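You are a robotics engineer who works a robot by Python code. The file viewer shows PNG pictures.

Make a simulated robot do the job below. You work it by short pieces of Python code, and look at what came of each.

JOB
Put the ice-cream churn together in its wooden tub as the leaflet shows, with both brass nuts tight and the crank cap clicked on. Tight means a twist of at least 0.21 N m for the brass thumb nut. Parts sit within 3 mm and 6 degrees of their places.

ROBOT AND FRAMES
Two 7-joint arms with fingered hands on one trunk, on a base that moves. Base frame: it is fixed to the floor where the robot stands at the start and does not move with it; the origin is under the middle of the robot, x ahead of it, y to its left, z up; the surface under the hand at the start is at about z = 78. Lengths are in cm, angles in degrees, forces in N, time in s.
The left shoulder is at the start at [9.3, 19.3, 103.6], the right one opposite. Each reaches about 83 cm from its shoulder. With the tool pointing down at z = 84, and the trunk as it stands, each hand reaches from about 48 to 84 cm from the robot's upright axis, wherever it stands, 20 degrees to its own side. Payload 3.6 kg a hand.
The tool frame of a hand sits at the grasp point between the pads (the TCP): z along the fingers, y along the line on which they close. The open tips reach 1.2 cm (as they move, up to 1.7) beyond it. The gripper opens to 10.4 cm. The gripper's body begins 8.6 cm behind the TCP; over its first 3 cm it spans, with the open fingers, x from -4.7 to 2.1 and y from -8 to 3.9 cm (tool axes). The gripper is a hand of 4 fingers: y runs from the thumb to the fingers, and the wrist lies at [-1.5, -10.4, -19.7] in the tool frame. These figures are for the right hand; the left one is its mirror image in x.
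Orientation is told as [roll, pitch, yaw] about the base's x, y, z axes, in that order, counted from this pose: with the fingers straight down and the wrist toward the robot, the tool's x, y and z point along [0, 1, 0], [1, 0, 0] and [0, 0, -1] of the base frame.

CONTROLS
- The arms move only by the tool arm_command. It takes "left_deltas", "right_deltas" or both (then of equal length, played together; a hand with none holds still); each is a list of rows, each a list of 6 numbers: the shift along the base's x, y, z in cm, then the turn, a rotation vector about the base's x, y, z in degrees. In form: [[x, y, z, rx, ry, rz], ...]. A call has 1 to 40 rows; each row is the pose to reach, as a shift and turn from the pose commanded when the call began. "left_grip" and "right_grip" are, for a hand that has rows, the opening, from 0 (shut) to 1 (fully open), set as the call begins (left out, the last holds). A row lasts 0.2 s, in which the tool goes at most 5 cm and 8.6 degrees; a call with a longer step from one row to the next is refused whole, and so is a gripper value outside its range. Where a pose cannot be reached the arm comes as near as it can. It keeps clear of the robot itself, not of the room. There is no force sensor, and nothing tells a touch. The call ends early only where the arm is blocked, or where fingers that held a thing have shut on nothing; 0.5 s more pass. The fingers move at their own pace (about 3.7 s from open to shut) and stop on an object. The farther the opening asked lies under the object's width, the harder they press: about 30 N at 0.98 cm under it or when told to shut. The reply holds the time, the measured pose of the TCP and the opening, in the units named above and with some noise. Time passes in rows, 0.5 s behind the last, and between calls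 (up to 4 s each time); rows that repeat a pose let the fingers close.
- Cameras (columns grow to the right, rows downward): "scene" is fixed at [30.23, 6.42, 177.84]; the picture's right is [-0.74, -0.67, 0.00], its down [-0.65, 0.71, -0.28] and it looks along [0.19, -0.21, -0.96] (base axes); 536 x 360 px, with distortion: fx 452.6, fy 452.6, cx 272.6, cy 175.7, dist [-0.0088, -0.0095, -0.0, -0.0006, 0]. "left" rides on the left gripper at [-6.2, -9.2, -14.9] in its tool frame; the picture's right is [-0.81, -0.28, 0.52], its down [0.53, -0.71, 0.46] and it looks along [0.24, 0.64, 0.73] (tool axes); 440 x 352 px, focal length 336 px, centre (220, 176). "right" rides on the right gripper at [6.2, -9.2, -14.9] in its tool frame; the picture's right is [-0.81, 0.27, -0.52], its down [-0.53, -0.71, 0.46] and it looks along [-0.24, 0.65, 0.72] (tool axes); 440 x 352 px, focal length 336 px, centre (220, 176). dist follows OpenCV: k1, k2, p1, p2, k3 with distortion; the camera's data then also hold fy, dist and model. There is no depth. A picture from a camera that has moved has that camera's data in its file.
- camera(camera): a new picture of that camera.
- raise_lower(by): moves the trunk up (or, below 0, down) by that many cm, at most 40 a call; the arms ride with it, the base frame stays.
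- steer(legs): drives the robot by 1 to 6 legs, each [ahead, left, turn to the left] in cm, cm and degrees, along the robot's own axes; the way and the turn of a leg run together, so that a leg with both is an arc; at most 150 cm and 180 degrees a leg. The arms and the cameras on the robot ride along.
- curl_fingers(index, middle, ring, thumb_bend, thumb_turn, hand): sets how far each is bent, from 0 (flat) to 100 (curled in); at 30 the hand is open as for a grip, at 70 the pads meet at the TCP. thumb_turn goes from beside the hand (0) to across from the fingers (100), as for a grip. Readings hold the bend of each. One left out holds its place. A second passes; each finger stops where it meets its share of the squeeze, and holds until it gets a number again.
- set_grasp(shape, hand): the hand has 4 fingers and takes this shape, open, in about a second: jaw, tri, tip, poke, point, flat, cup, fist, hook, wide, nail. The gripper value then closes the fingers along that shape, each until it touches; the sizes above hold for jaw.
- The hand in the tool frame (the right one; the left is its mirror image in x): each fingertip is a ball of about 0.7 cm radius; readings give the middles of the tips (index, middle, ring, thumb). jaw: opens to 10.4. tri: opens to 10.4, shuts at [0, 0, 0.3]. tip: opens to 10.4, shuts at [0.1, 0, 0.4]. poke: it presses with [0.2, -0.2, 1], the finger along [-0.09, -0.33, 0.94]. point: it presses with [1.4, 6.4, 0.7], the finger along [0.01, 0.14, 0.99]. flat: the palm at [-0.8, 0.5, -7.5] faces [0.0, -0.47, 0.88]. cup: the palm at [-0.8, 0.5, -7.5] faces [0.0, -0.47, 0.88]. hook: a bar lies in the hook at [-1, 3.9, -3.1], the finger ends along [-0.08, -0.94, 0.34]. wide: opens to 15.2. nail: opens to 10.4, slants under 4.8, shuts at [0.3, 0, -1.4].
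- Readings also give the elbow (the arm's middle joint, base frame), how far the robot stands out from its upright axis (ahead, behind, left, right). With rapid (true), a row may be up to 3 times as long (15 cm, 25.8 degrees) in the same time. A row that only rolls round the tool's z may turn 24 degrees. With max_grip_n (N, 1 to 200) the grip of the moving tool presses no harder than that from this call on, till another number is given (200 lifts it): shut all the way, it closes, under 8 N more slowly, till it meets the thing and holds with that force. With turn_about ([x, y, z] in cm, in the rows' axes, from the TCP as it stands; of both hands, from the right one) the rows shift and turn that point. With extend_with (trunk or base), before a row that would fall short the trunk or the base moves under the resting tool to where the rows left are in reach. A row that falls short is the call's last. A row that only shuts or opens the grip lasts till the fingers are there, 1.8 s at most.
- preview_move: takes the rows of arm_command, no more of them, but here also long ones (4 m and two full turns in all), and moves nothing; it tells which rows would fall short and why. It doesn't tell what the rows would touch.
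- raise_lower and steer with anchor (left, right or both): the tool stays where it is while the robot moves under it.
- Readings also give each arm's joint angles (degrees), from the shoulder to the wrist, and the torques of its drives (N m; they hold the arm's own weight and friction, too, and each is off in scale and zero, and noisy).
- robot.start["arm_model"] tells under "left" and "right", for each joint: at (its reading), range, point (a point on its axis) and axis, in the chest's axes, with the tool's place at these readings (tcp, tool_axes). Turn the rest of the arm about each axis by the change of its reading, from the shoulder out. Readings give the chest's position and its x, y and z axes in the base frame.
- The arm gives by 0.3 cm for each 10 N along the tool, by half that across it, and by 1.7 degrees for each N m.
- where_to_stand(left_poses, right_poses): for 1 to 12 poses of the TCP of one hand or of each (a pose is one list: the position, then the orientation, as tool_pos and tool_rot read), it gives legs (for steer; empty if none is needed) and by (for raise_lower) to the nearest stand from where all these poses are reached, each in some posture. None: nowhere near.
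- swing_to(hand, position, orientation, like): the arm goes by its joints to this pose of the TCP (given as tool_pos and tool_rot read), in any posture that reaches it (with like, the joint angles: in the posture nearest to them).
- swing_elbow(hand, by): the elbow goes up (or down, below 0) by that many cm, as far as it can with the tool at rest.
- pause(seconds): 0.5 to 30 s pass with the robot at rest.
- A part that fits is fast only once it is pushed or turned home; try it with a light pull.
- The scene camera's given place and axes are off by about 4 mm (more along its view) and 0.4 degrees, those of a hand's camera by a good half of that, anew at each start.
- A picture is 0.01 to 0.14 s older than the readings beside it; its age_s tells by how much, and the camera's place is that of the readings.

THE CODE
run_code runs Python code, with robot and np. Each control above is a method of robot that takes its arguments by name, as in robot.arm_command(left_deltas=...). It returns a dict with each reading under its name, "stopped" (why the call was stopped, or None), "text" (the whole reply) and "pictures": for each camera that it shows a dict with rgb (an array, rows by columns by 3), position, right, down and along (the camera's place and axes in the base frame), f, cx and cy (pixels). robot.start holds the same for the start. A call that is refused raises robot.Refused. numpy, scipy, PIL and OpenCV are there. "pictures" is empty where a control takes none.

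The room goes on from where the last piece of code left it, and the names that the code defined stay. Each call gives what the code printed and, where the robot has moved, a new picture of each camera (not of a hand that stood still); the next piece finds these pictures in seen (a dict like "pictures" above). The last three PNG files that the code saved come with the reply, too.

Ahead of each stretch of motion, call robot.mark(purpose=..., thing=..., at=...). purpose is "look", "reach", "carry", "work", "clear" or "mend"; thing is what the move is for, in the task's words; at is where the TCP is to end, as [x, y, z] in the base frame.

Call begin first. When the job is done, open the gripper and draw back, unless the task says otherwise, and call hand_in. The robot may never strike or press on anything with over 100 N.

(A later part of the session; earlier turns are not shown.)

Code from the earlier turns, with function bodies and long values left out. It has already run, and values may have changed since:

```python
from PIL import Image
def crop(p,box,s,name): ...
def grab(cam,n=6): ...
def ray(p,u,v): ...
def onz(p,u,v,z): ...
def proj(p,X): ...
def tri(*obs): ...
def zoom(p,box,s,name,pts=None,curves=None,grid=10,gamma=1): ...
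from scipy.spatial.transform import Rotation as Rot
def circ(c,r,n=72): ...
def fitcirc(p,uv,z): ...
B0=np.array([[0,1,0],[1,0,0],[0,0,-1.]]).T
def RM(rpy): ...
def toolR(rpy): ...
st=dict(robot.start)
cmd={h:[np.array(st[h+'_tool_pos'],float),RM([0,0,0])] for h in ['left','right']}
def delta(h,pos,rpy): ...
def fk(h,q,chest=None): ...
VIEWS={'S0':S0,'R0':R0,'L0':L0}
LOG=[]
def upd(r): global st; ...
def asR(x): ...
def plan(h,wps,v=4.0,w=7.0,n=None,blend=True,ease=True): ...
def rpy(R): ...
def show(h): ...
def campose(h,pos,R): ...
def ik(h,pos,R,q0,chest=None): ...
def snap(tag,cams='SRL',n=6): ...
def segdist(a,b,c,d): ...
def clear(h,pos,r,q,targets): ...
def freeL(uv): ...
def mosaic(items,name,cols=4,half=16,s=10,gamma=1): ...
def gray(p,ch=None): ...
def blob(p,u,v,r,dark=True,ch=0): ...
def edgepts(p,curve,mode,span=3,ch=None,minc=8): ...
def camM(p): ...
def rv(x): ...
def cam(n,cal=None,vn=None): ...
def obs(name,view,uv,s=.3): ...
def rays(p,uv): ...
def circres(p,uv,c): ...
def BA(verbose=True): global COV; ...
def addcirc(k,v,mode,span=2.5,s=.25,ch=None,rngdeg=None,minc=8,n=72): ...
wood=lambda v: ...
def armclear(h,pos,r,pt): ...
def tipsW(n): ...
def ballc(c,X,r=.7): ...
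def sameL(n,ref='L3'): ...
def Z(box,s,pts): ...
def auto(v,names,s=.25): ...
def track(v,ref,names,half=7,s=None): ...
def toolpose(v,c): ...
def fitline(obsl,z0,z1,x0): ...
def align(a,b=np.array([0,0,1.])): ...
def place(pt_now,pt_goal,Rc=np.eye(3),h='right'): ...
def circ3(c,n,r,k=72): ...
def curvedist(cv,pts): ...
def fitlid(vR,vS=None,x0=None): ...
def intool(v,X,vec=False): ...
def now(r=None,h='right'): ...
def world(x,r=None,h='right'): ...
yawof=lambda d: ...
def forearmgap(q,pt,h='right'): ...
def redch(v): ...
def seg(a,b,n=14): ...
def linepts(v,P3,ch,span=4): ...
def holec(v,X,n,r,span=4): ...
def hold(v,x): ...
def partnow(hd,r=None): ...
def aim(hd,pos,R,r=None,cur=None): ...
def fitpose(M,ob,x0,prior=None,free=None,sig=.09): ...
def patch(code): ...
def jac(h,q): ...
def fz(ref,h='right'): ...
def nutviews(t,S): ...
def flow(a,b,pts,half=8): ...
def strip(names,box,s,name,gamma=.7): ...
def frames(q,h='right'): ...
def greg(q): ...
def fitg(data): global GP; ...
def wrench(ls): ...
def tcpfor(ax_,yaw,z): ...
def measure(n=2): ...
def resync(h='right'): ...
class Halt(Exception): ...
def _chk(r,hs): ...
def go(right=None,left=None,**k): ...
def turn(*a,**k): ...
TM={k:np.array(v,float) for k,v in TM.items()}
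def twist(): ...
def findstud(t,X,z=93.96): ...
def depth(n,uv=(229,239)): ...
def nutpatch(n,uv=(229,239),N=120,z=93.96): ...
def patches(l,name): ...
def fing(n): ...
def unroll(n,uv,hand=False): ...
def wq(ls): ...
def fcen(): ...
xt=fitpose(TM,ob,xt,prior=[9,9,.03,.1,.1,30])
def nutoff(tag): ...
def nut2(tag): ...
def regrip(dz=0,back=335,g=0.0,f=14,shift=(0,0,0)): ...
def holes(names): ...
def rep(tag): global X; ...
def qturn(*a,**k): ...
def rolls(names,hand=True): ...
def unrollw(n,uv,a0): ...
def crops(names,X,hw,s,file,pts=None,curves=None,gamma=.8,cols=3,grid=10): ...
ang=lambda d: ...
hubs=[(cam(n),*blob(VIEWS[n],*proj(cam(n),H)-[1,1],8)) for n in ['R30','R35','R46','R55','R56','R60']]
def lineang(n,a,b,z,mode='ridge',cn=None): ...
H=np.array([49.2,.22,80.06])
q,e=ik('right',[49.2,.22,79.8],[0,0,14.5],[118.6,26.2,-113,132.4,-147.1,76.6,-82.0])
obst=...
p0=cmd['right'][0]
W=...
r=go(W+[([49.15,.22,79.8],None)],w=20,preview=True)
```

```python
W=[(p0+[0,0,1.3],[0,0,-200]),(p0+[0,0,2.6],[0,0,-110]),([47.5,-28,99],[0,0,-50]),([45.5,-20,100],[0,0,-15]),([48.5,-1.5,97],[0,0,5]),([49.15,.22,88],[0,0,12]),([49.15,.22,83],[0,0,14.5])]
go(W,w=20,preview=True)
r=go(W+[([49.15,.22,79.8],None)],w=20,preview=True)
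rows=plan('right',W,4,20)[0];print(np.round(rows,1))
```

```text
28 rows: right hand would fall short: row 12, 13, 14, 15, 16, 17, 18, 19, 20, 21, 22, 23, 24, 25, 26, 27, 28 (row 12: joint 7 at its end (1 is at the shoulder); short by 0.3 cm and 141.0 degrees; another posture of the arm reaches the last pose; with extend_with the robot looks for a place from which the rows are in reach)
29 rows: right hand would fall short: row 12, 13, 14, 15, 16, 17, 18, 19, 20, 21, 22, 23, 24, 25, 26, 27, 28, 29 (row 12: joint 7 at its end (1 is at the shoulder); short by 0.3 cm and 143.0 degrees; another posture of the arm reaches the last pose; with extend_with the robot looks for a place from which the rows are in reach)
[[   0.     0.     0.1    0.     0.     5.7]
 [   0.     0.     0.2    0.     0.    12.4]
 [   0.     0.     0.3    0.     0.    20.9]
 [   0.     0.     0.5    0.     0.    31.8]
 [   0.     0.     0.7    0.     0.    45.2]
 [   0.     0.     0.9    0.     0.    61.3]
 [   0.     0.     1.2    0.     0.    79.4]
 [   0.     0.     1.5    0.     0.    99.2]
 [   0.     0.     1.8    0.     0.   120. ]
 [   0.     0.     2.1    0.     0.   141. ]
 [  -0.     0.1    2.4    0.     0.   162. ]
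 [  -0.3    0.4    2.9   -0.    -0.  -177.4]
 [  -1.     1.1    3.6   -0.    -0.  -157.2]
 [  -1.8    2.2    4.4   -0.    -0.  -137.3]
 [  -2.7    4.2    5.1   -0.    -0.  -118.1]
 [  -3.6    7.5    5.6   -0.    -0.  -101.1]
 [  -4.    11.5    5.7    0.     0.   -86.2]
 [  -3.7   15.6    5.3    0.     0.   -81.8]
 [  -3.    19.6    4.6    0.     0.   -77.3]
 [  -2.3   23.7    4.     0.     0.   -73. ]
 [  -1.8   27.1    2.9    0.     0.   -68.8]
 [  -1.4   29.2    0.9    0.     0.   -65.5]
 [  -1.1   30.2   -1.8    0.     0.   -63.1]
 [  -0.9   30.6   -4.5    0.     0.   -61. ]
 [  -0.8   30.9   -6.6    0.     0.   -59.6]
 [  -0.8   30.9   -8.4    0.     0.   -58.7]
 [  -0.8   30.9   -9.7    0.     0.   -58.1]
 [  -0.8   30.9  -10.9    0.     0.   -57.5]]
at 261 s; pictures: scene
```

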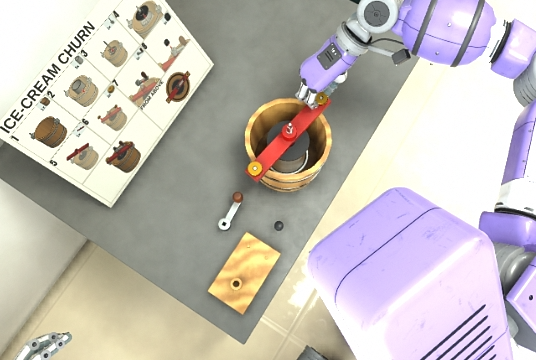

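```python
if '_plan' not in globals(): _plan=plan
def plan(*a,**k):
    rows,end=_plan(*a,**k);prev=np.zeros(3);out=[]
    for r in rows:
        v=np.array(r[3:],float);n=np.linalg.norm(v)
        if n>1e-6:
            alt=v*(n-360)/n
            if np.linalg.norm(alt-prev)<np.linalg.norm(v-prev): v=alt
        prev=v;out.append(list(r[:3])+list(v))
    return out,end
W=[(p0+[0,0,2.8],[0,0,-225]),([48.5,-28,99.6],[0,0,-165]),([46.5,-17,100.3],[0,0,-85]),([48.8,-1,96.5],[0,0,-12]),([49.15,.22,88],[0,0,11]),([49.15,.22,83],[0,0,14.5])]
go(W,w=20,preview=True)
r=go(W+[([49.15,.22,79.8],None)],w=20,preview=True)
rows=plan('right',W,4,20)[0];print(np.round(np.array(rows)[:,[0,1,2,5]]+np.r_[p0,-288],1).tolist())
```

```text
23 rows: every row is in reach
24 rows: every row is in reach
[[49.9, -30.7, 94.2, -282.4], [49.9, -30.7, 94.5, -275.4], [49.9, -30.7, 95.0, -266.0], [49.9, -30.7, 95.5, -253.5], [49.9, -30.7, 96.2, -238.1], [49.7, -30.3, 97.0, -220.2], [49.4, -29.6, 97.9, -200.6], [48.9, -28.6, 98.8, -180.3], [48.4, -27.0, 99.5, -160.0], [47.9, -24.6, 99.8, -140.1], [47.4, -21.9, 100.0, -120.6], [46.9, -19.2, 100.1, -101.4], [46.8, -16.2, 99.9, -82.3], [47.1, -12.6, 99.2, -64.8], [47.7, -8.7, 98.3, -47.0], [48.3, -4.8, 97.4, -29.1], [48.7, -1.8, 95.8, -11.9], [48.9, -0.5, 93.0, -2.3], [49.1, -0.1, 90.0, 5.9], [49.1, 0.2, 87.6, 11.4], [49.2, 0.2, 85.6, 12.7], [49.2, 0.2, 84.2, 13.7], [49.2, 0.2, 83.0, 14.5]]
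at 261 s; pictures: scene
```

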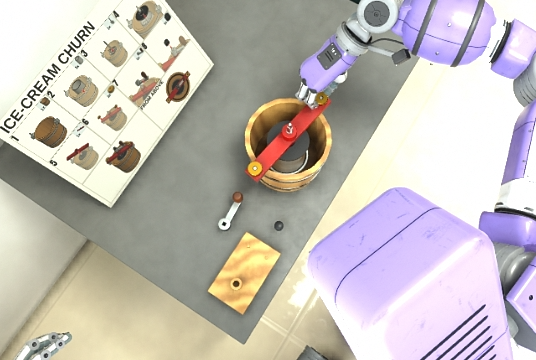

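```python
robot.mark(purpose='clear',thing='second brass nut',at=[49.8,-30.7,96.7])
go([(None,None)],right_grip=0.40,quiet=True)
snap('104','R');print(depth('R104',(225,238)))
robot.mark(purpose='reach',thing='crank',at=[49.15,.22,79.8])
try:
    go(W,w=20)
except robot.Refused as e:
    print('refused',e)
else:
    snap('105');c=cam('R105')
    zoom(R105,(130,150,330,340),5,'a.png',curves=[proj(c,circ(H,1.35))],grid=10,gamma=.8);print(intool('R105',H))
    print([float(round(forearmgap(np.array(st['right_joint angles']),o),1)) for o in obst])
```

```text
["right joints allow a turn about the tool's z of: [30.0, -310.0]"]
(0.058, 0.007)
refused row 3 steps farther than a row can; nothing moved
at 262 s; pictures: scene, right
```

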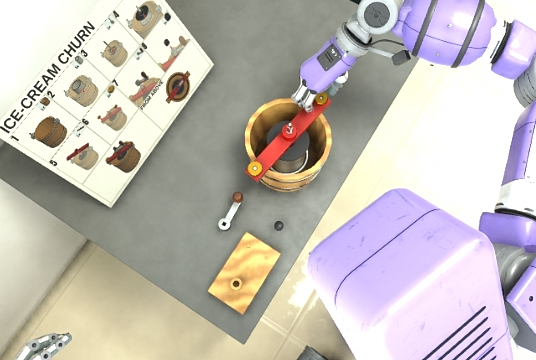

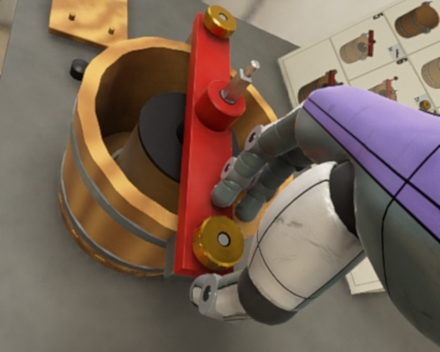

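```python
W=[(p0+[0,0,3.0],[0,0,-255]),([48.5,-28,99.8],[0,0,-215]),([46.5,-17,100.3],[0,0,-155]),([48.8,-1,97],[0,0,-80]),([49.15,.22,89],[0,0,-28]),([49.15,.22,83],[0,0,14.5])]
go(W,w=8.2,ease=False,preview=True)
go(W,w=8.2,ease=False)
snap('105');c=cam('R105')
zoom(R105,(130,150,330,340),5,'a.png',curves=[proj(c,circ(H,1.35))],grid=10,gamma=.8);print(intool('R105',H))
print([float(round(forearmgap(np.array(st['right_joint angles']),o),1)) for o in obst])
```

```text
37 rows: every row is in reach
right cmd [49.15  0.22 83.  ] [ 0.   0.  14.5] | read [48.95, 0.21, 83.04] [0.2, 0.0, 14.2] open 4.18 bend [54.0, 55.0, 95.0, 55.0, 100.0]
   q [136.6, 21.5, -124.0, 117.7, -133.7, 58.4, -78.5] tau [13.82, -0.23, 6.55, -1.76, -0.47, 0.17, -0.07] tips [[0.86, 2.77, 0.33], [-0.98, 2.64, 0.24], [-2.42, -0.62, -5.57], [0.04, -2.88, 0.37]]
["right joints allow a turn about the tool's z of: [300.0, -40.0]"]
[-0.06  0.22  2.9 ]
[11.0, 9.7, 8.9, 12.1, 11.0, 10.6, 10.9, 11.3, 12.0, 12.9, 14.0]
at 270 s; pictures: scene, right, a.png
```

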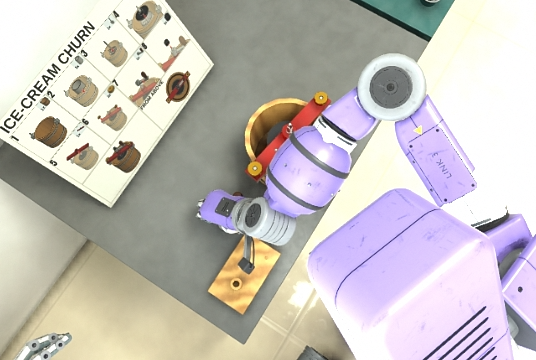

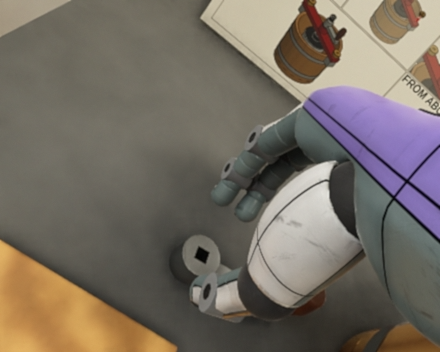

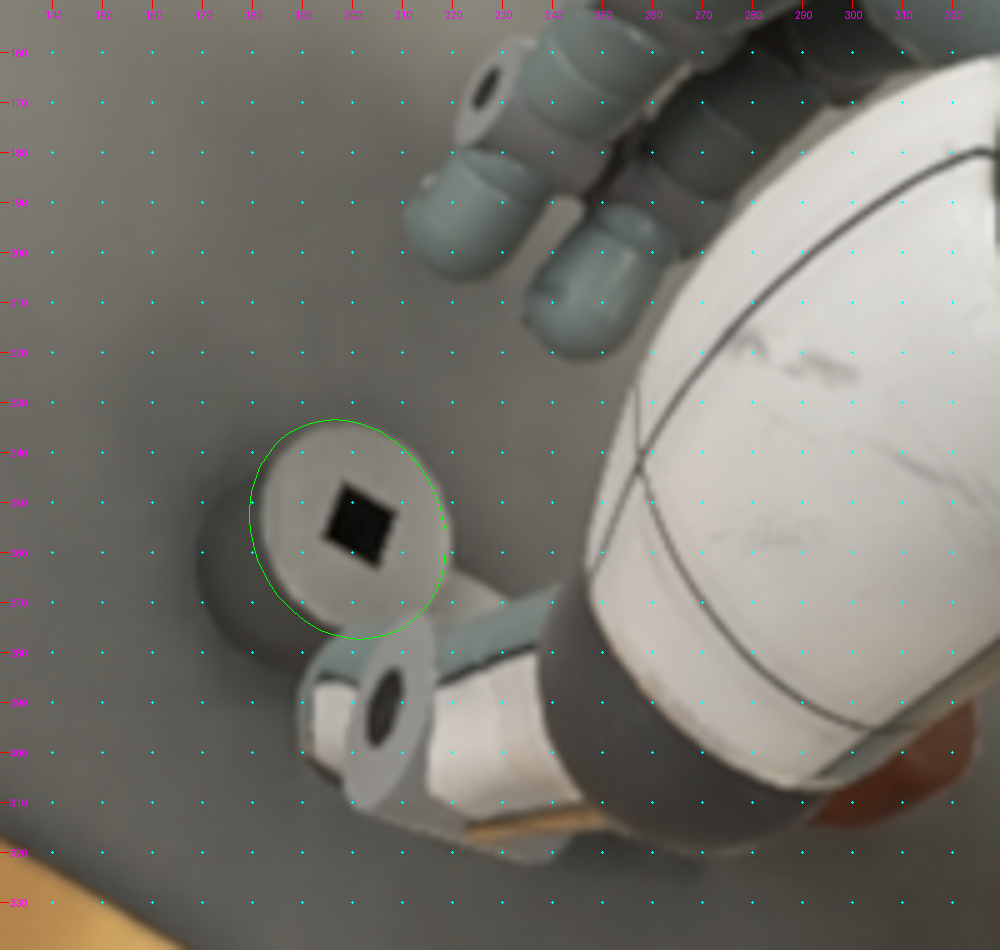

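```python
c=cam('R105');uv=blob(R105,201.5,254.5,12);Xh=onz(c,*uv,80.06);d=intool('R105',Xh);print(uv,Xh,d)
P=np.array([onz(c,*k,80.06) for k in [(198.2,245.6),(209.2,251.6),(205.2,263.6),(193.7,256.8)]]);print(np.linalg.norm(P-np.roll(P,1,0),axis=1),[(ang(k)+45)%90-45 for k in P-np.roll(P,1,0)])
T=cmd['right'][1]@B0
tg=cmd['right'][0]+T@np.array([d[0]+0.02,d[1]-.32,0]);tg[2]=79.72
go([(tg,None)],v=1.6,right_grip=0.35)
snap('106','R');c=cam('R106');uv=blob(R106,*proj(c,Xh),13);Xh=onz(c,*uv,80.06);d=intool('R106',Xh);print(uv,Xh,d)
assert abs(d[0])<.25
go([(None,None)],right_grip=0.10,max_grip_n=18)
snap('107')
c=cam('R107');uv=blob(R107,*proj(c,Xh),13);Xh=onz(c,*uv,80.06);hT=intool('R107',Xh);print(uv,Xh,hT,fcen());wrench(LOG[-1:])
zoom(R107,(150,150,370,340),5,'a.png',curves=[proj(c,circ(Xh,1.3))],grid=10,gamma=.8)
zoom(L107,(270,130,370,240),8,'b.png',grid=10,gamma=.8)
```

```text
(201.477768869221, 254.61420370220267) [49.3   0.13 80.06] [-0.17  0.29  2.9 ]
[0.8  0.82 0.84 0.85] [np.float64(13.00620392186682), np.float64(16.03141214360474), np.float64(14.893186032820438), np.float64(13.378173885766643)]
right cmd [49.16  0.07 79.72] [ 0.   0.  14.5] | read [49.12, 0.06, 79.73] [0.1, 0.3, 14.3] open 3.49 bend [55.0, 56.0, 95.0, 57.0, 100.0]
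   q [132.0, 20.8, -125.4, 115.3, -138.9, 57.9, -77.0] tau [13.77, 0.8, 6.08, -0.8, -0.67, 0.18, 0.03] tips [[0.87, 2.59, 0.4], [-0.89, 2.59, 0.4], [-2.48, -0.61, -5.48], [0.04, -2.62, 0.29]]
["right joints allow a turn about the tool's z of: [300.0, -50.0]"]
(226.52270496533473, 237.88733091748938) [49.3   0.15 80.06] [ 0.03  0.16 -0.33]
right cmd [49.16  0.07 79.72] [ 0.   0.  14.5] | read [49.11, 0.04, 79.73] [0.1, 0.3, 14.3] open 2.0 bend [62.0, 63.0, 98.0, 63.0, 100.0]
   q [132.0, 20.9, -125.4, 115.4, -138.9, 57.9, -76.9] tau [14.29, 0.28, 6.43, -0.98, -0.55, 0.25, -0.03] tips [[0.92, 1.7, 0.46], [-0.9, 1.59, 0.26], [-2.51, -0.74, -5.93], [0.03, -1.59, 0.15]]
["right joints allow a turn about the tool's z of: [300.0, -50.0]"]
(228.13836441922453, 232.74416859951728) [49.62  0.21 80.06] [ 0.03  0.5  -0.33] (array([0.1 , 0.16]), 1.75)
on hand F,M [-0.39  0.09 -0.79  0.   -0.   -0.05] +- [0.82 0.62 1.3  0.07 0.07 0.07]
at 272 s; pictures: scene, right, a.png, b.png
```

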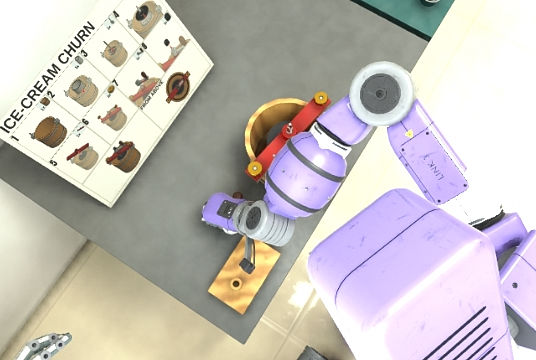

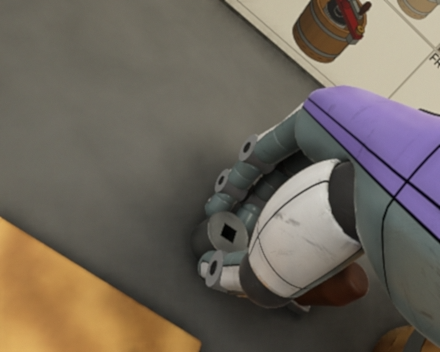

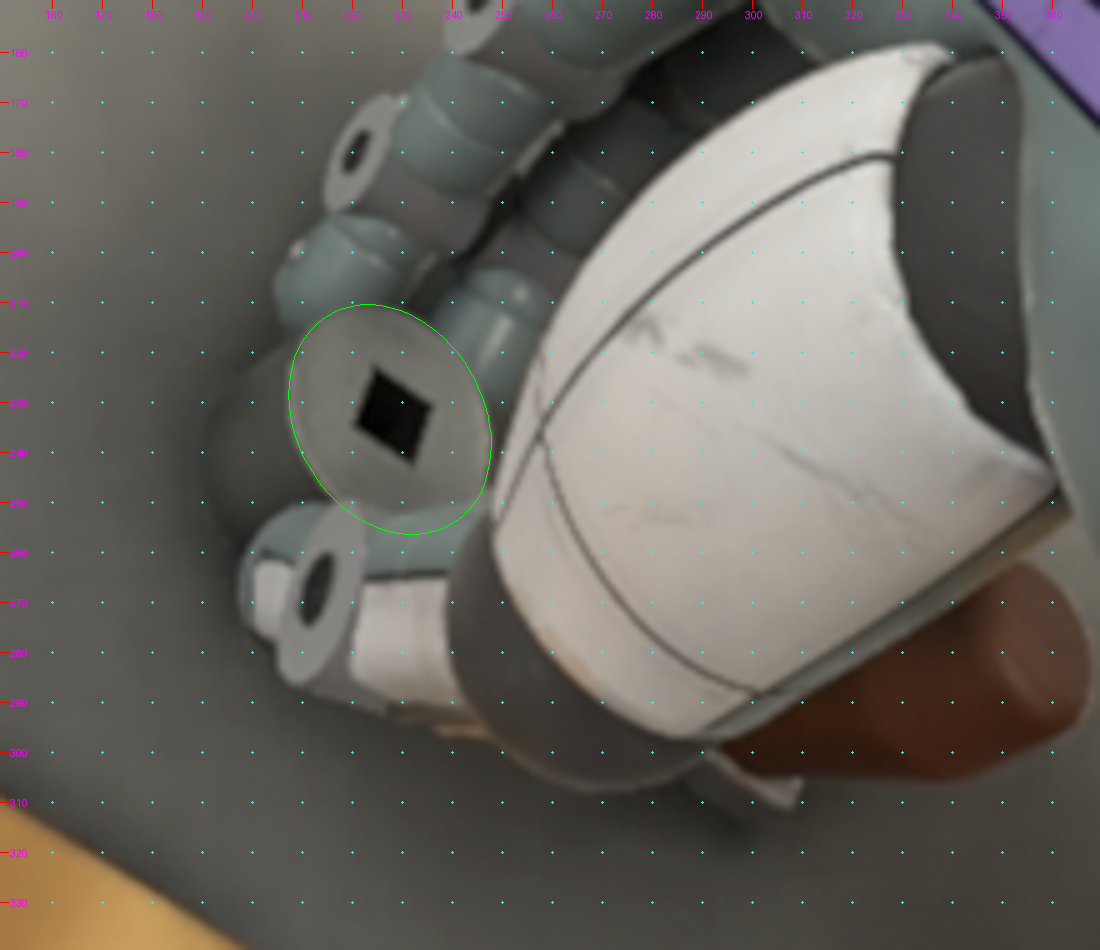

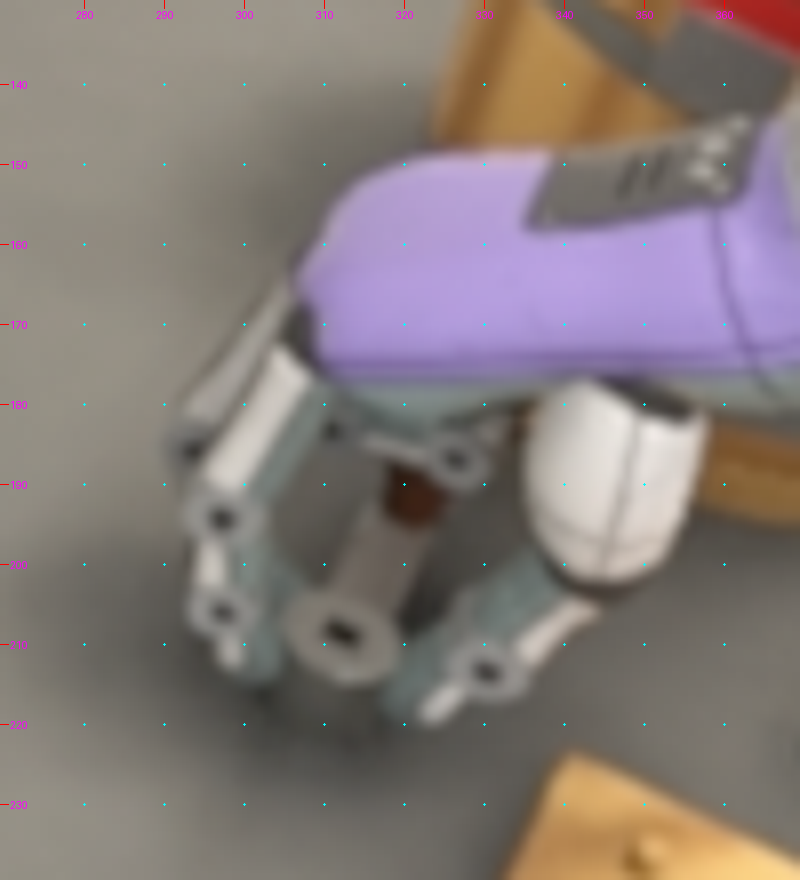

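```python
robot.mark(purpose='carry',thing='crank',at=[49.5,-20.8,96.4])
p0=cmd['right'][0]
W=[(p0+[0,.3,14],None),(p0+[0,-2,21],[0,0,12]),([49.45,-17,102],[0,0,7]),([49.45,-20.8,101.3],[0,0,5.5])]
go(W,v=3.2,preview=True)
go(W,v=3.2)
snap('108',n=8)
zoom(R108,(150,150,380,340),5,'a.png',grid=10,gamma=.7)
crops(['S108'],[49.8,-23.5,101],35,14,'b.png',gamma=.9)
crops(['L108'],[49.8,-22,100],32,15,'c.png',gamma=.9)
```

```text
16 rows: every row is in reach
right cmd [ 49.45 -20.8  101.3 ] [0.  0.  5.5] | read [49.53, -20.74, 101.11] [0.2, 0.1, 5.5] open 1.81 bend [62.0, 64.0, 100.0, 63.0, 100.0]
   q [149.2, 65.5, -102.7, 125.1, -104.1, 72.1, -122.7] tau [10.48, -3.54, 7.04, -1.92, -0.66, -0.43, 0.08] tips [[0.92, 1.7, 0.46], [-0.83, 1.63, 0.31], [-2.58, -0.42, -6.57], [-0.06, -1.62, 0.29]]
["right joints allow a turn about the tool's z of: [310.0, -30.0]"]
at 276 s; pictures: scene, right, a.png, b.png, c.png
```

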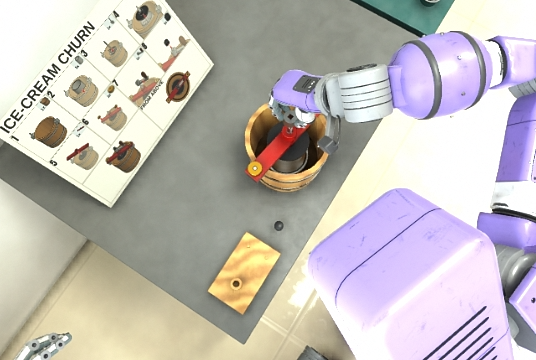

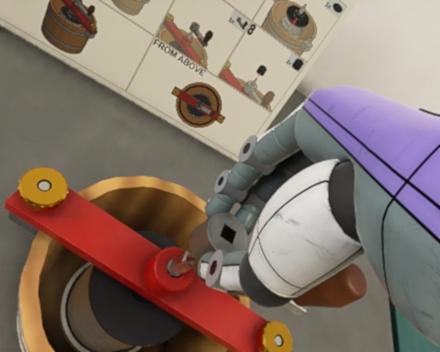

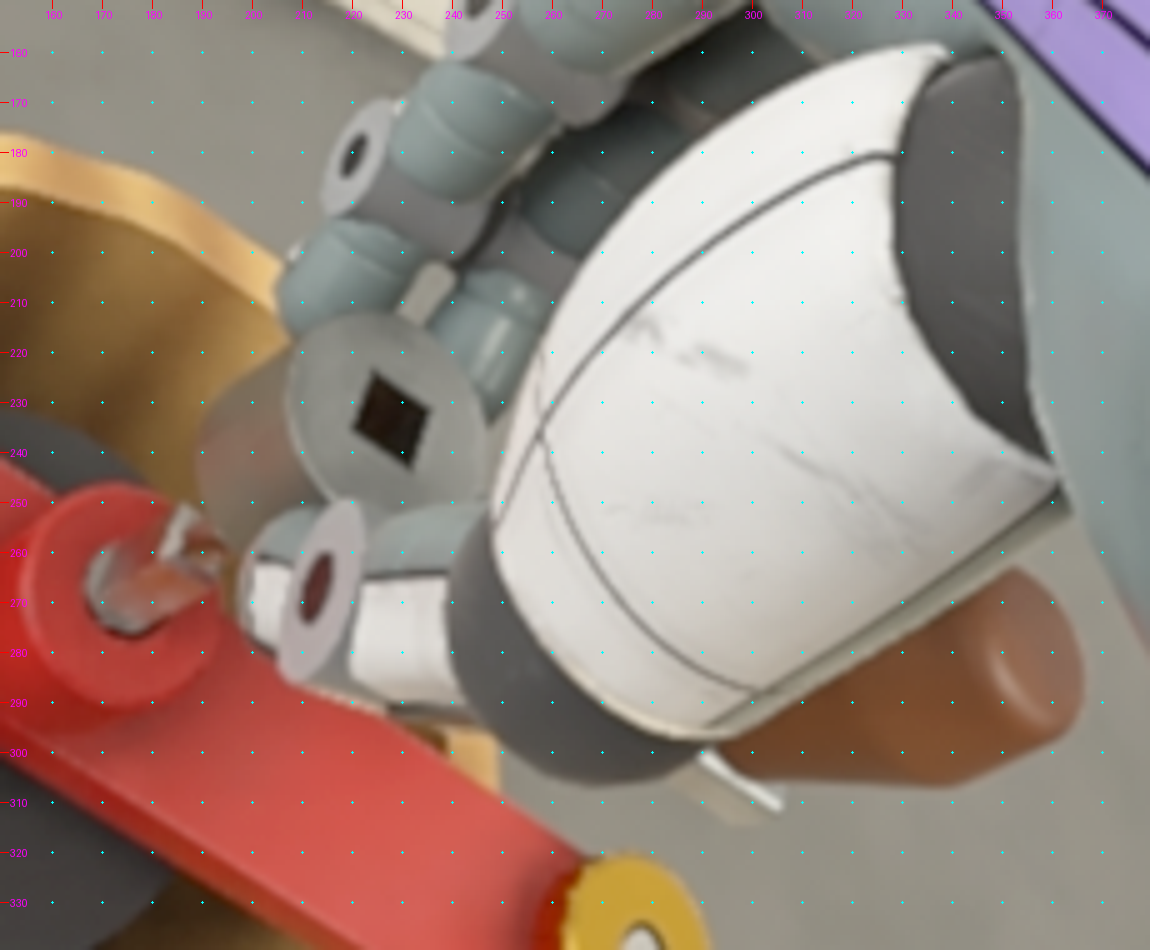

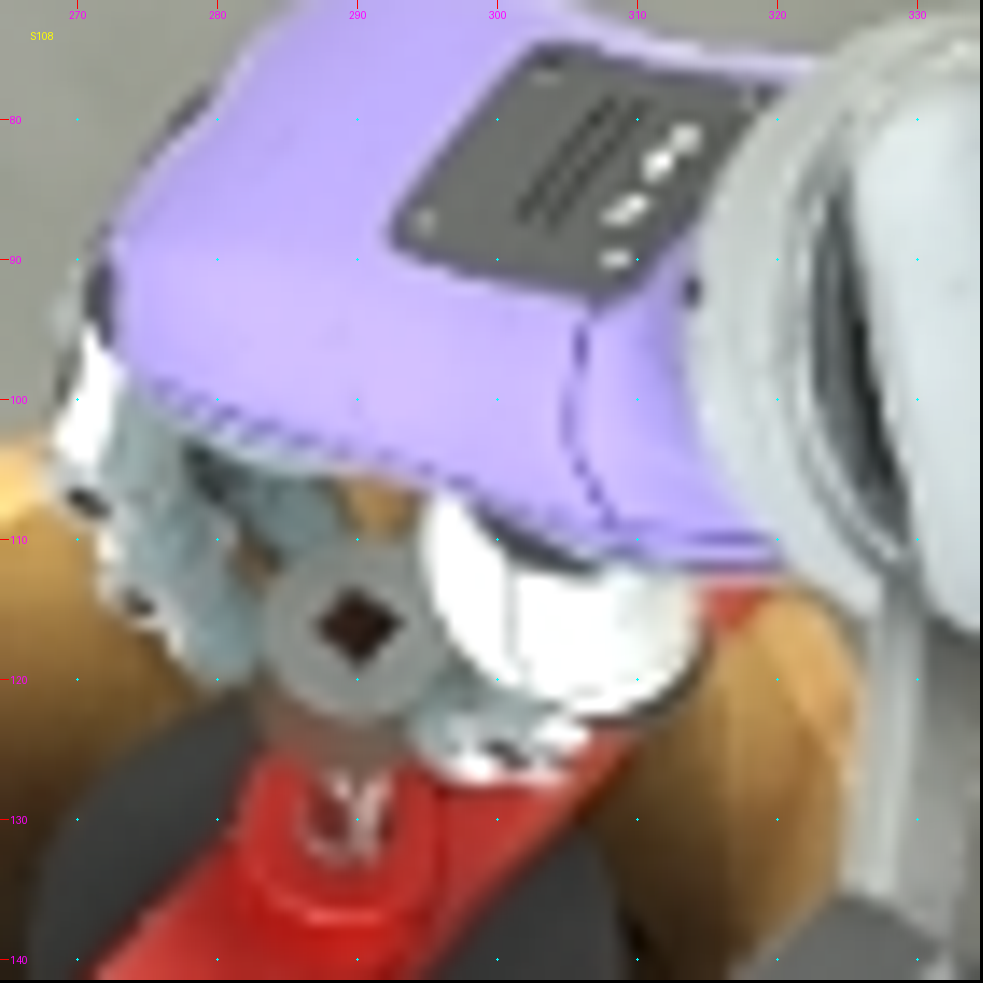

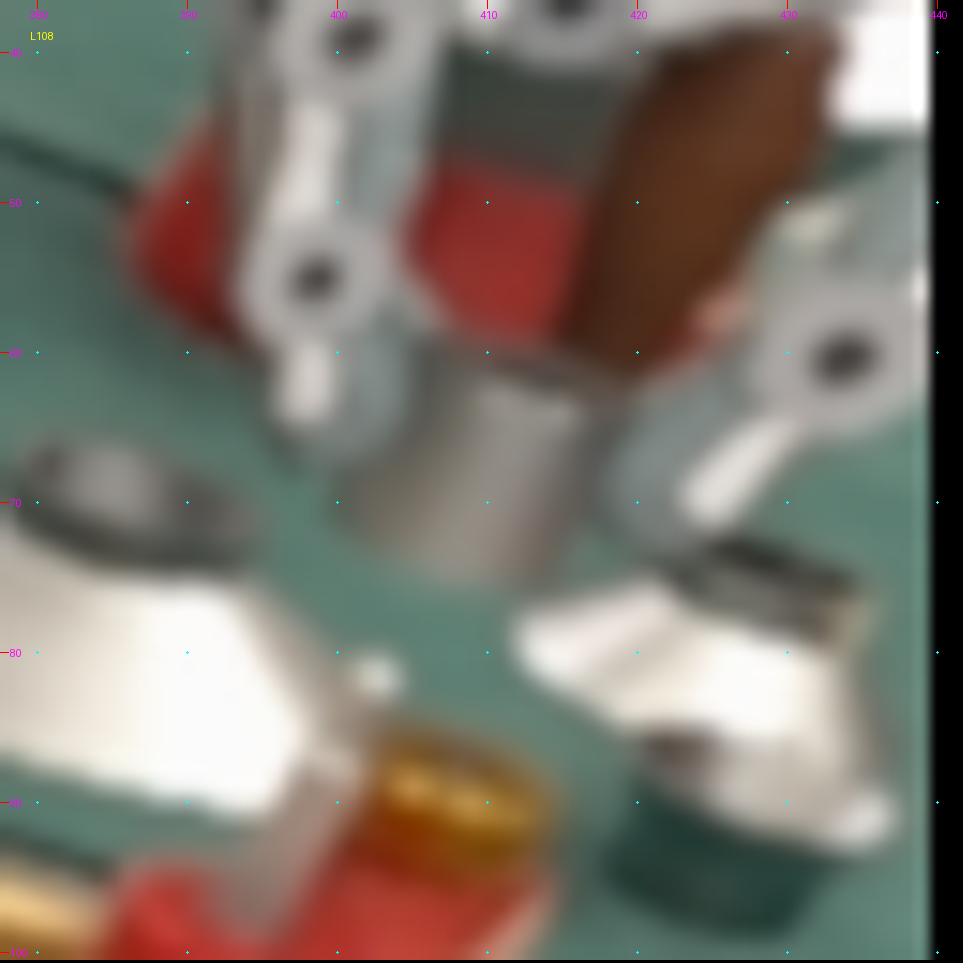

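```python
def pair(n1,n2,box,s,file,gamma=.7,pts=(None,None),curves=(None,None)):
    a=zoom(VIEWS[n1],box,s,None,grid=10,gamma=gamma,pts=pts[0],curves=curves[0]);b=zoom(VIEWS[n2],box,s,None,grid=10,gamma=gamma,pts=pts[1],curves=curves[1])
    M=Image.new('RGB',(a.width*2+4,a.height));M.paste(a,(0,0));M.paste(b,(a.width+4,0));M.save(file)
pair('R106','R108',(180,205,255,275),10,'a.png',.6)
pair('R106','R108',(280,255,374,330),8,'b.png',.6)
```

```text
at 276 s; pictures: a.png, b.png
```

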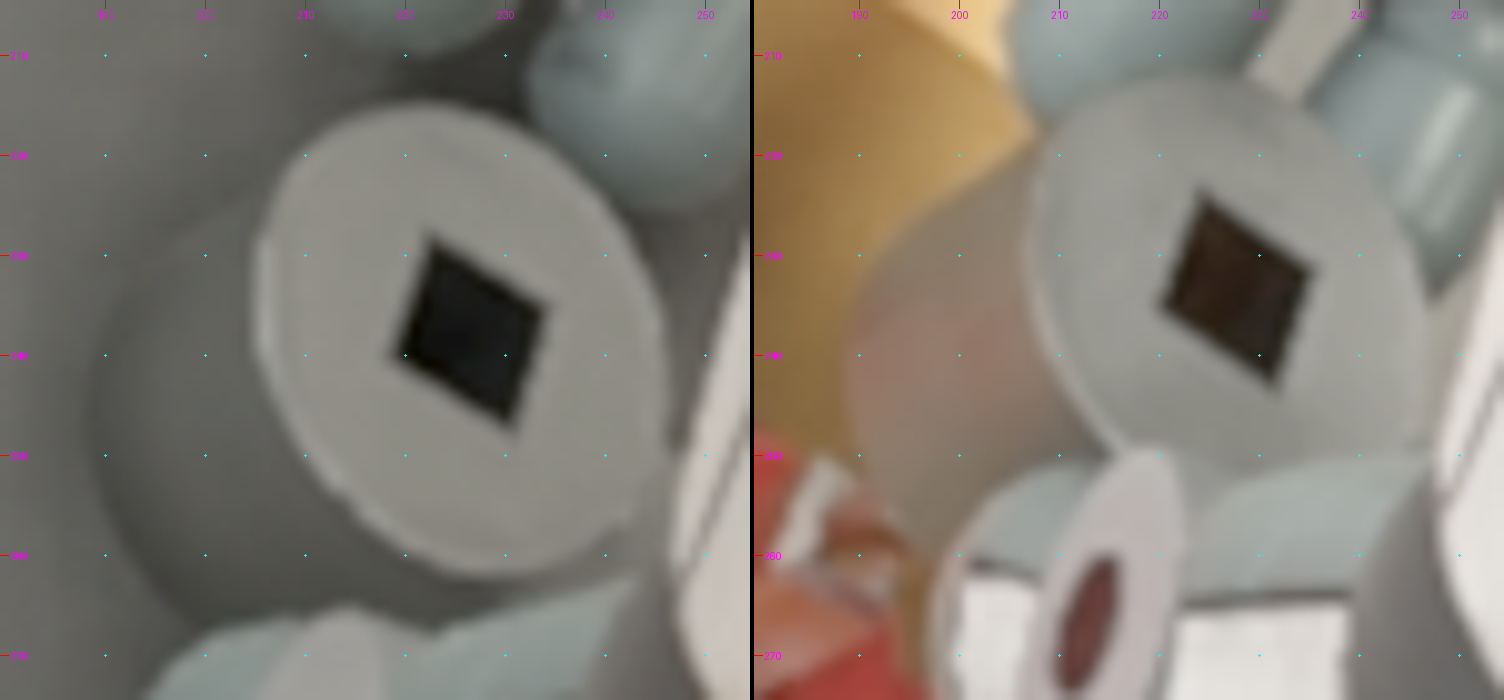

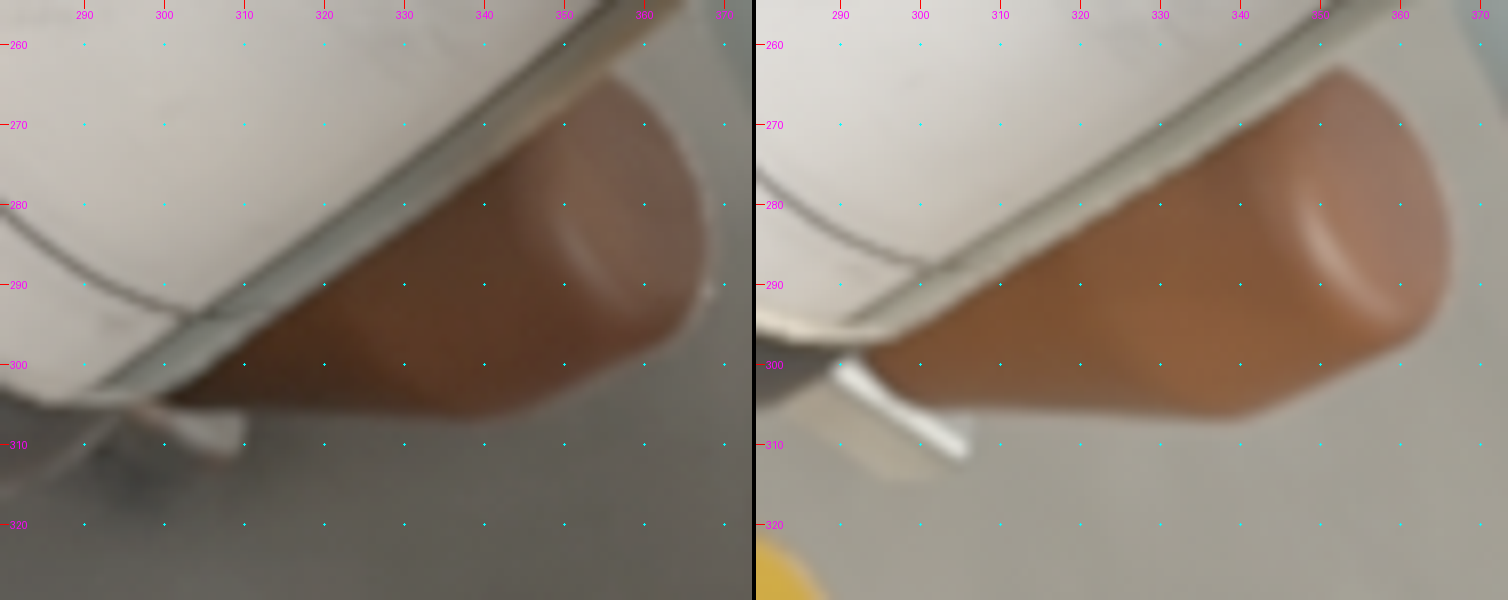

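```python
c6=cam('R106');H6=onz(c6,226.52,237.8,80.06);R6=RM([0,0,14.5])
loc=lambda uv,z:R6.T@(onz(c6,*uv,z)-H6)
def loc0(uv,x0=0):
    o,d=ray(c6,*uv);o=R6.T@(o-H6);d=R6.T@d;return o+d*(x0-o[0])/d[0]
CM={'o':np.zeros(3),'b':np.array([0,0,-2.0])}
for k,uv in zip('ABCD',[(222.4,227.4),(234.8,235.0),(230.9,248.3),(218.0,240.2)]): CM[k]=loc(uv,80.06)
CM['kt']=loc0((357,279));CM['kb']=loc0((339,307),-1.0);CM['ae']=loc0((309.3,311.7),-.7)
print({k:v.round(2).tolist() for k,v in CM.items()})
b6=proj(c6,H6+[0,0,-2]);print(b6)
c8=cam('R108');p8,T8=c8['tool']
ob=[('R108',k,uv,.25) for k,uv in zip('ABCD',[(224.0,223.0),(235.6,231.2),(231.9,244.0),(219.9,235.4)])]+[('R108','b',b6+[-.3,-4],np.array([.5,1.])),('R108','kt',(356,279),.6),('R108','kb',(338.5,307.2),np.array([1.5,.4])),('R108','ae',(307.8,311.7),np.array([1.2,.8]))]
x0=np.r_[p8+T8@np.array([0,.4,-.4]),0,0,5.5]
xa=fitpose(CM,ob,x0,prior=[1,1,.2,30,30,30])
xc=fitpose(CM,ob+[('S1','o',blob(S108,290,116.2,5),.3)],x0,prior=[1,1,.2,30,30,30],free='R108',sig=.12)
def crankcurves(x):
    R=RM(x[3:6]);f=lambda P:x[:3]+np.array(P)@R.T;k=CM['kt']
    return [f(circ(np.zeros(3),1.3)),f(circ(np.array([0,0,-2.]),1.3)),f([CM[a] for a in 'ABCDA']),f(circ(k,.8)),f([k,k-[0,0,4]])]
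def crankshow(t,x):
    cv=crankcurves(x)
    zoom(VIEWS['R'+t],(150,190,380,340),6,'a.png',grid=0,gamma=.7,curves=[proj(cam('R'+t),k) for k in cv])
    crops(['S'+t,'L'+t],x[:3]-[0,0,1],24,14,'b.png',curves=cv,gamma=.9,grid=0,pts=[[49.77,-20.78,97.8]])
crankshow('108',xc)
```

```text
{'o': [0.0, 0.0, 0.0], 'b': [0.0, 0.0, -2.0], 'A': [0.43, 0.42, 0.0], 'B': [0.43, -0.42, 0.0], 'C': [-0.42, -0.43, 0.0], 'D': [-0.4, 0.43, 0.0], 'kt': [0.0, -6.38, 3.04], 'kb': [-1.0, -6.88, 1.44], 'ae': [-0.7, -7.2, -1.19]}
[208.23 248.71]
pose [ 49.84 -20.64 101.65   2.31   1.29   3.98   0.     0.     0.  ] +- [0.05 0.03 0.08 0.55 0.68 0.37] res [ 0.1  0.1  1.5  0.2  0.1  0.3 -1.6 -0.4  0.4  0.1  0.3 -0.2 -0.9 -0.6 -1.3  0.7  0.   0.   0.  -0.1  0.1  0.5  0.1  0.  -0.1]
pose [ 49.78 -20.73 101.64   2.37   1.3    4.02  -0.04  -0.09  -0.02] +- [0.06 0.06 0.12 0.54 0.68 0.36] res [ 0.1  0.   1.5  0.2  0.2  0.4 -1.6 -0.3  0.3  0.1  0.4 -0.2 -0.9 -0.6 -1.4  0.7 -0.3  0.1 -0.4 -0.7 -0.1 -0.1  0.   0.5  0.1  0.  -0. ]
at 276 s; pictures: a.png, b.png
```

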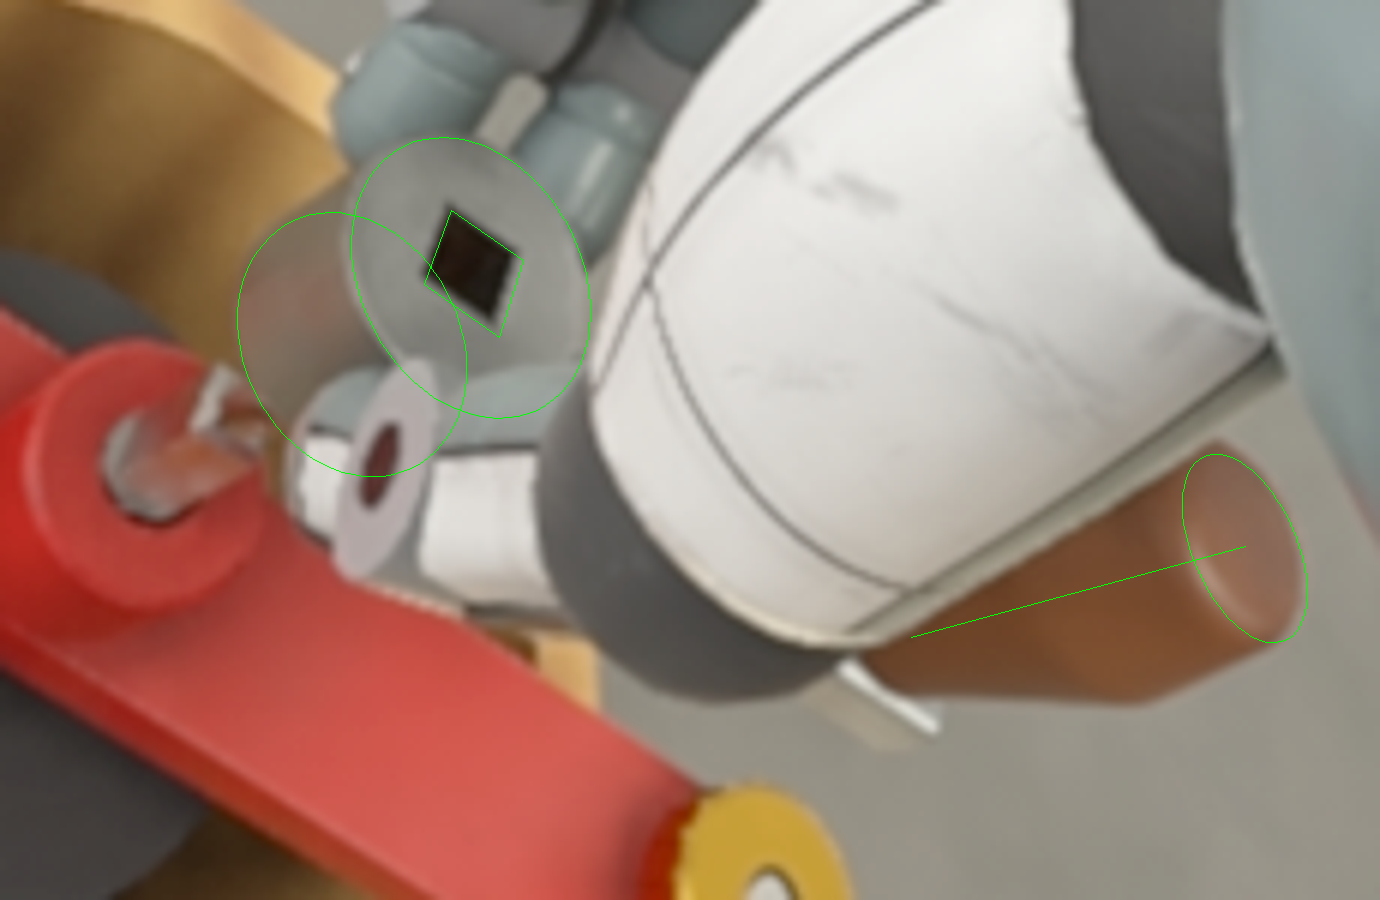

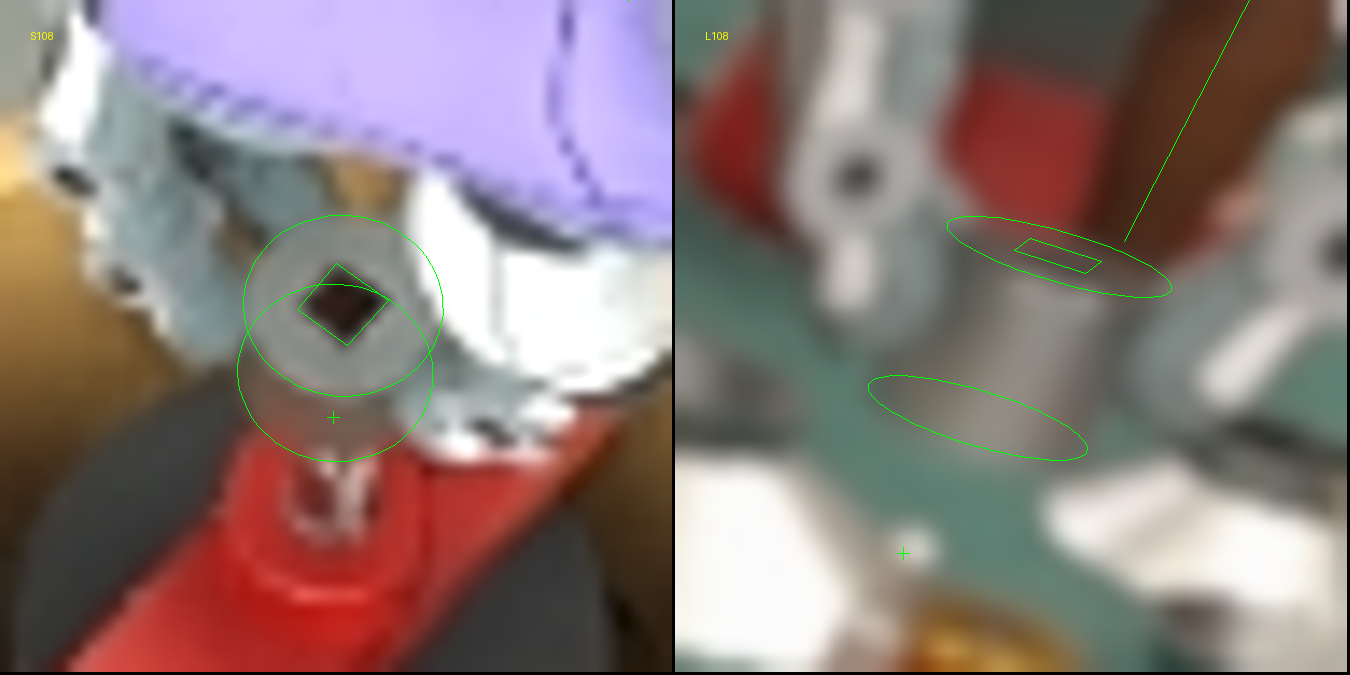

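```python
c8=cam('R108')
sl=blob(R108,44,186,8.5,dark=False,ch=2);sr=blob(R108,277.5,338.5,7,dark=False,ch=2);print(sl,sr,onz(c8,*sl,93.96),onz(c8,*sr,93.96))
x8=fitpose(TM,[('R108','sL',sl,.3),('R108','sR',sr,.3)],xt,prior=[9,9,1,.15,.15,30])
def shaftcurves(x,yaw=5.5,s=.4):
    R=RM([0,0,yaw]);q=np.array([[s,s,0],[s,-s,0],[-s,-s,0],[-s,s,0],[s,s,0]])@R.T
    return [x[:3]+q+[0,0,4.15],x[:3]+q+[0,0,2.05],circ(x[:3]+[0,0,5.15],.25),circ(x[:3]+[0,0,2.05],1.4)]
zoom(R108,(148,238,208,298),14,'a.png',grid=10,gamma=.7,curves=[proj(c8,k) for k in shaftcurves(x8)])
```

```text
(43.74226137755179, 185.38754780437816) (277.7370302337572, 340.1776157566791) [ 49.76 -10.6   93.96] [ 50.03 -30.72  93.96]
pose [ 49.85 -20.64  92.75   0.02   0.03   0.76  -0.    -0.    -0.  ] +- [0.02 0.02 0.04 0.15 0.15 0.11] res [ 0.   0.  -0.  -0.  -0.  -0.  -0.   0.   0.   0.1 -0.   0.   0. ]
at 276 s; pictures: a.png
```

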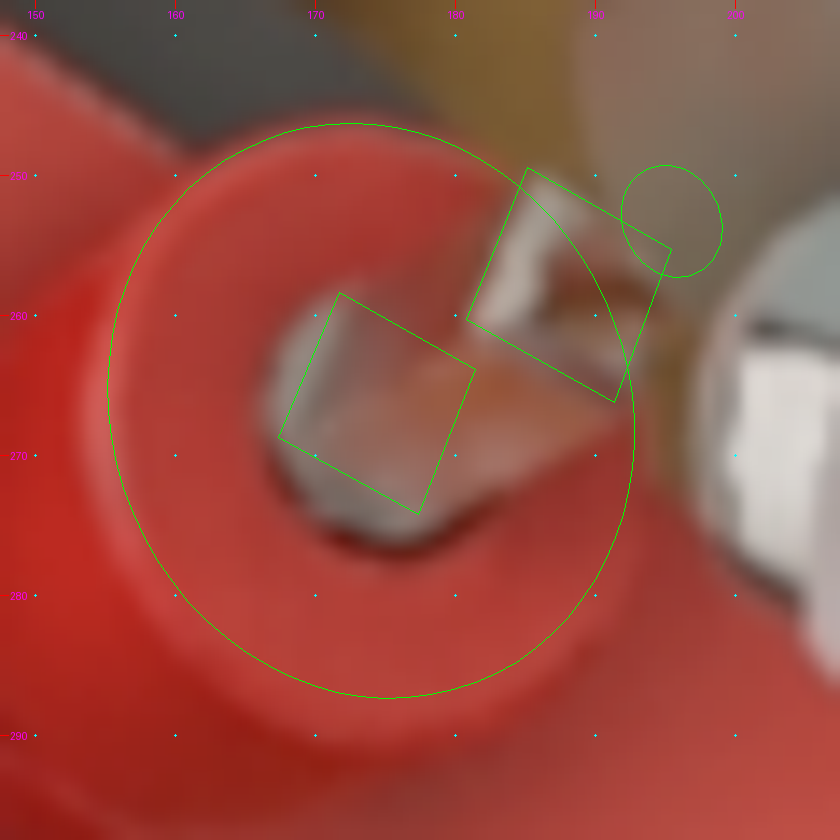

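```python
SH=np.array([49.77,-20.78])
hT=T8.T@(xa[:3]-p8);hR=T8.T@RM(xa[3:6])
Rc=RM([0,0,5.5])@RM(xc[3:6]).T
P,R=place(xc[:3],np.r_[SH,100.15],Rc)
go([(P,R)],v=.8)
def hubnow(tag):
    snap(tag,'SRL');c=cam('R'+tag);p,T=c['tool'];Xh=p+T@hT;uv=blob(VIEWS['R'+tag],227.8,233.4,13)
    u,v=proj(cam('S1'),Xh);uvs=blob(VIEWS['S'+tag],u,v,5);Xs_=onz(cam('S1'),*uvs,Xh[2])
    sl=blob(VIEWS['R'+tag],*proj(c,np.array([49.76,-10.6,93.96])),9.5,dark=False,ch=2);XL=onz(c,*sl,93.96)
    print('hub',Xh,'rot',Rot.from_matrix(T@hR).as_rotvec(degrees=True),'uv',np.round(uv,1),'scene off',SH-Xs_[:2],'R off',XL[:2]+[.06,-10.10]-Xh[:2],'F',wq(LOG[-1:]).round(2))
    crops(['S'+tag,'L'+tag],np.r_[SH,97.5],24,12,'b.png',gamma=.9,grid=0)
    return Xh,SH-Xs_[:2]
print(blob(R108,227.8,233.4,13))
Xh,d=hubnow('109')
```

```text
right cmd [ 49.45 -20.88  99.8 ] [-2.4  -1.24  7.03] | read [49.44, -20.77, 99.66] [-2.0, -1.1, 6.9] open 1.81 bend [62.0, 64.0, 100.0, 63.0, 100.0]
   q [147.5, 65.7, -103.8, 127.1, -108.5, 71.2, -122.1] tau [10.46, -2.7, 7.11, -1.6, -0.68, -0.31, 0.03] tips [[0.92, 1.7, 0.46], [-0.83, 1.63, 0.31], [-2.58, -0.42, -6.57], [-0.06, -1.62, 0.29]]
["right joints allow a turn about the tool's z of: [310.0, -30.0]"]
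(227.78909362923622, 233.57693652133412)
hub [ 49.78 -20.64 100.16] rot [0.19 0.1  5.38] uv [227.8 233.6] scene off [ 0.01 -0.08] R off [ 0.02 -0.11] F [-0.4   0.07 -0.07  0.01  0.02  0.01]
at 277 s; pictures: scene, right, b.png
```

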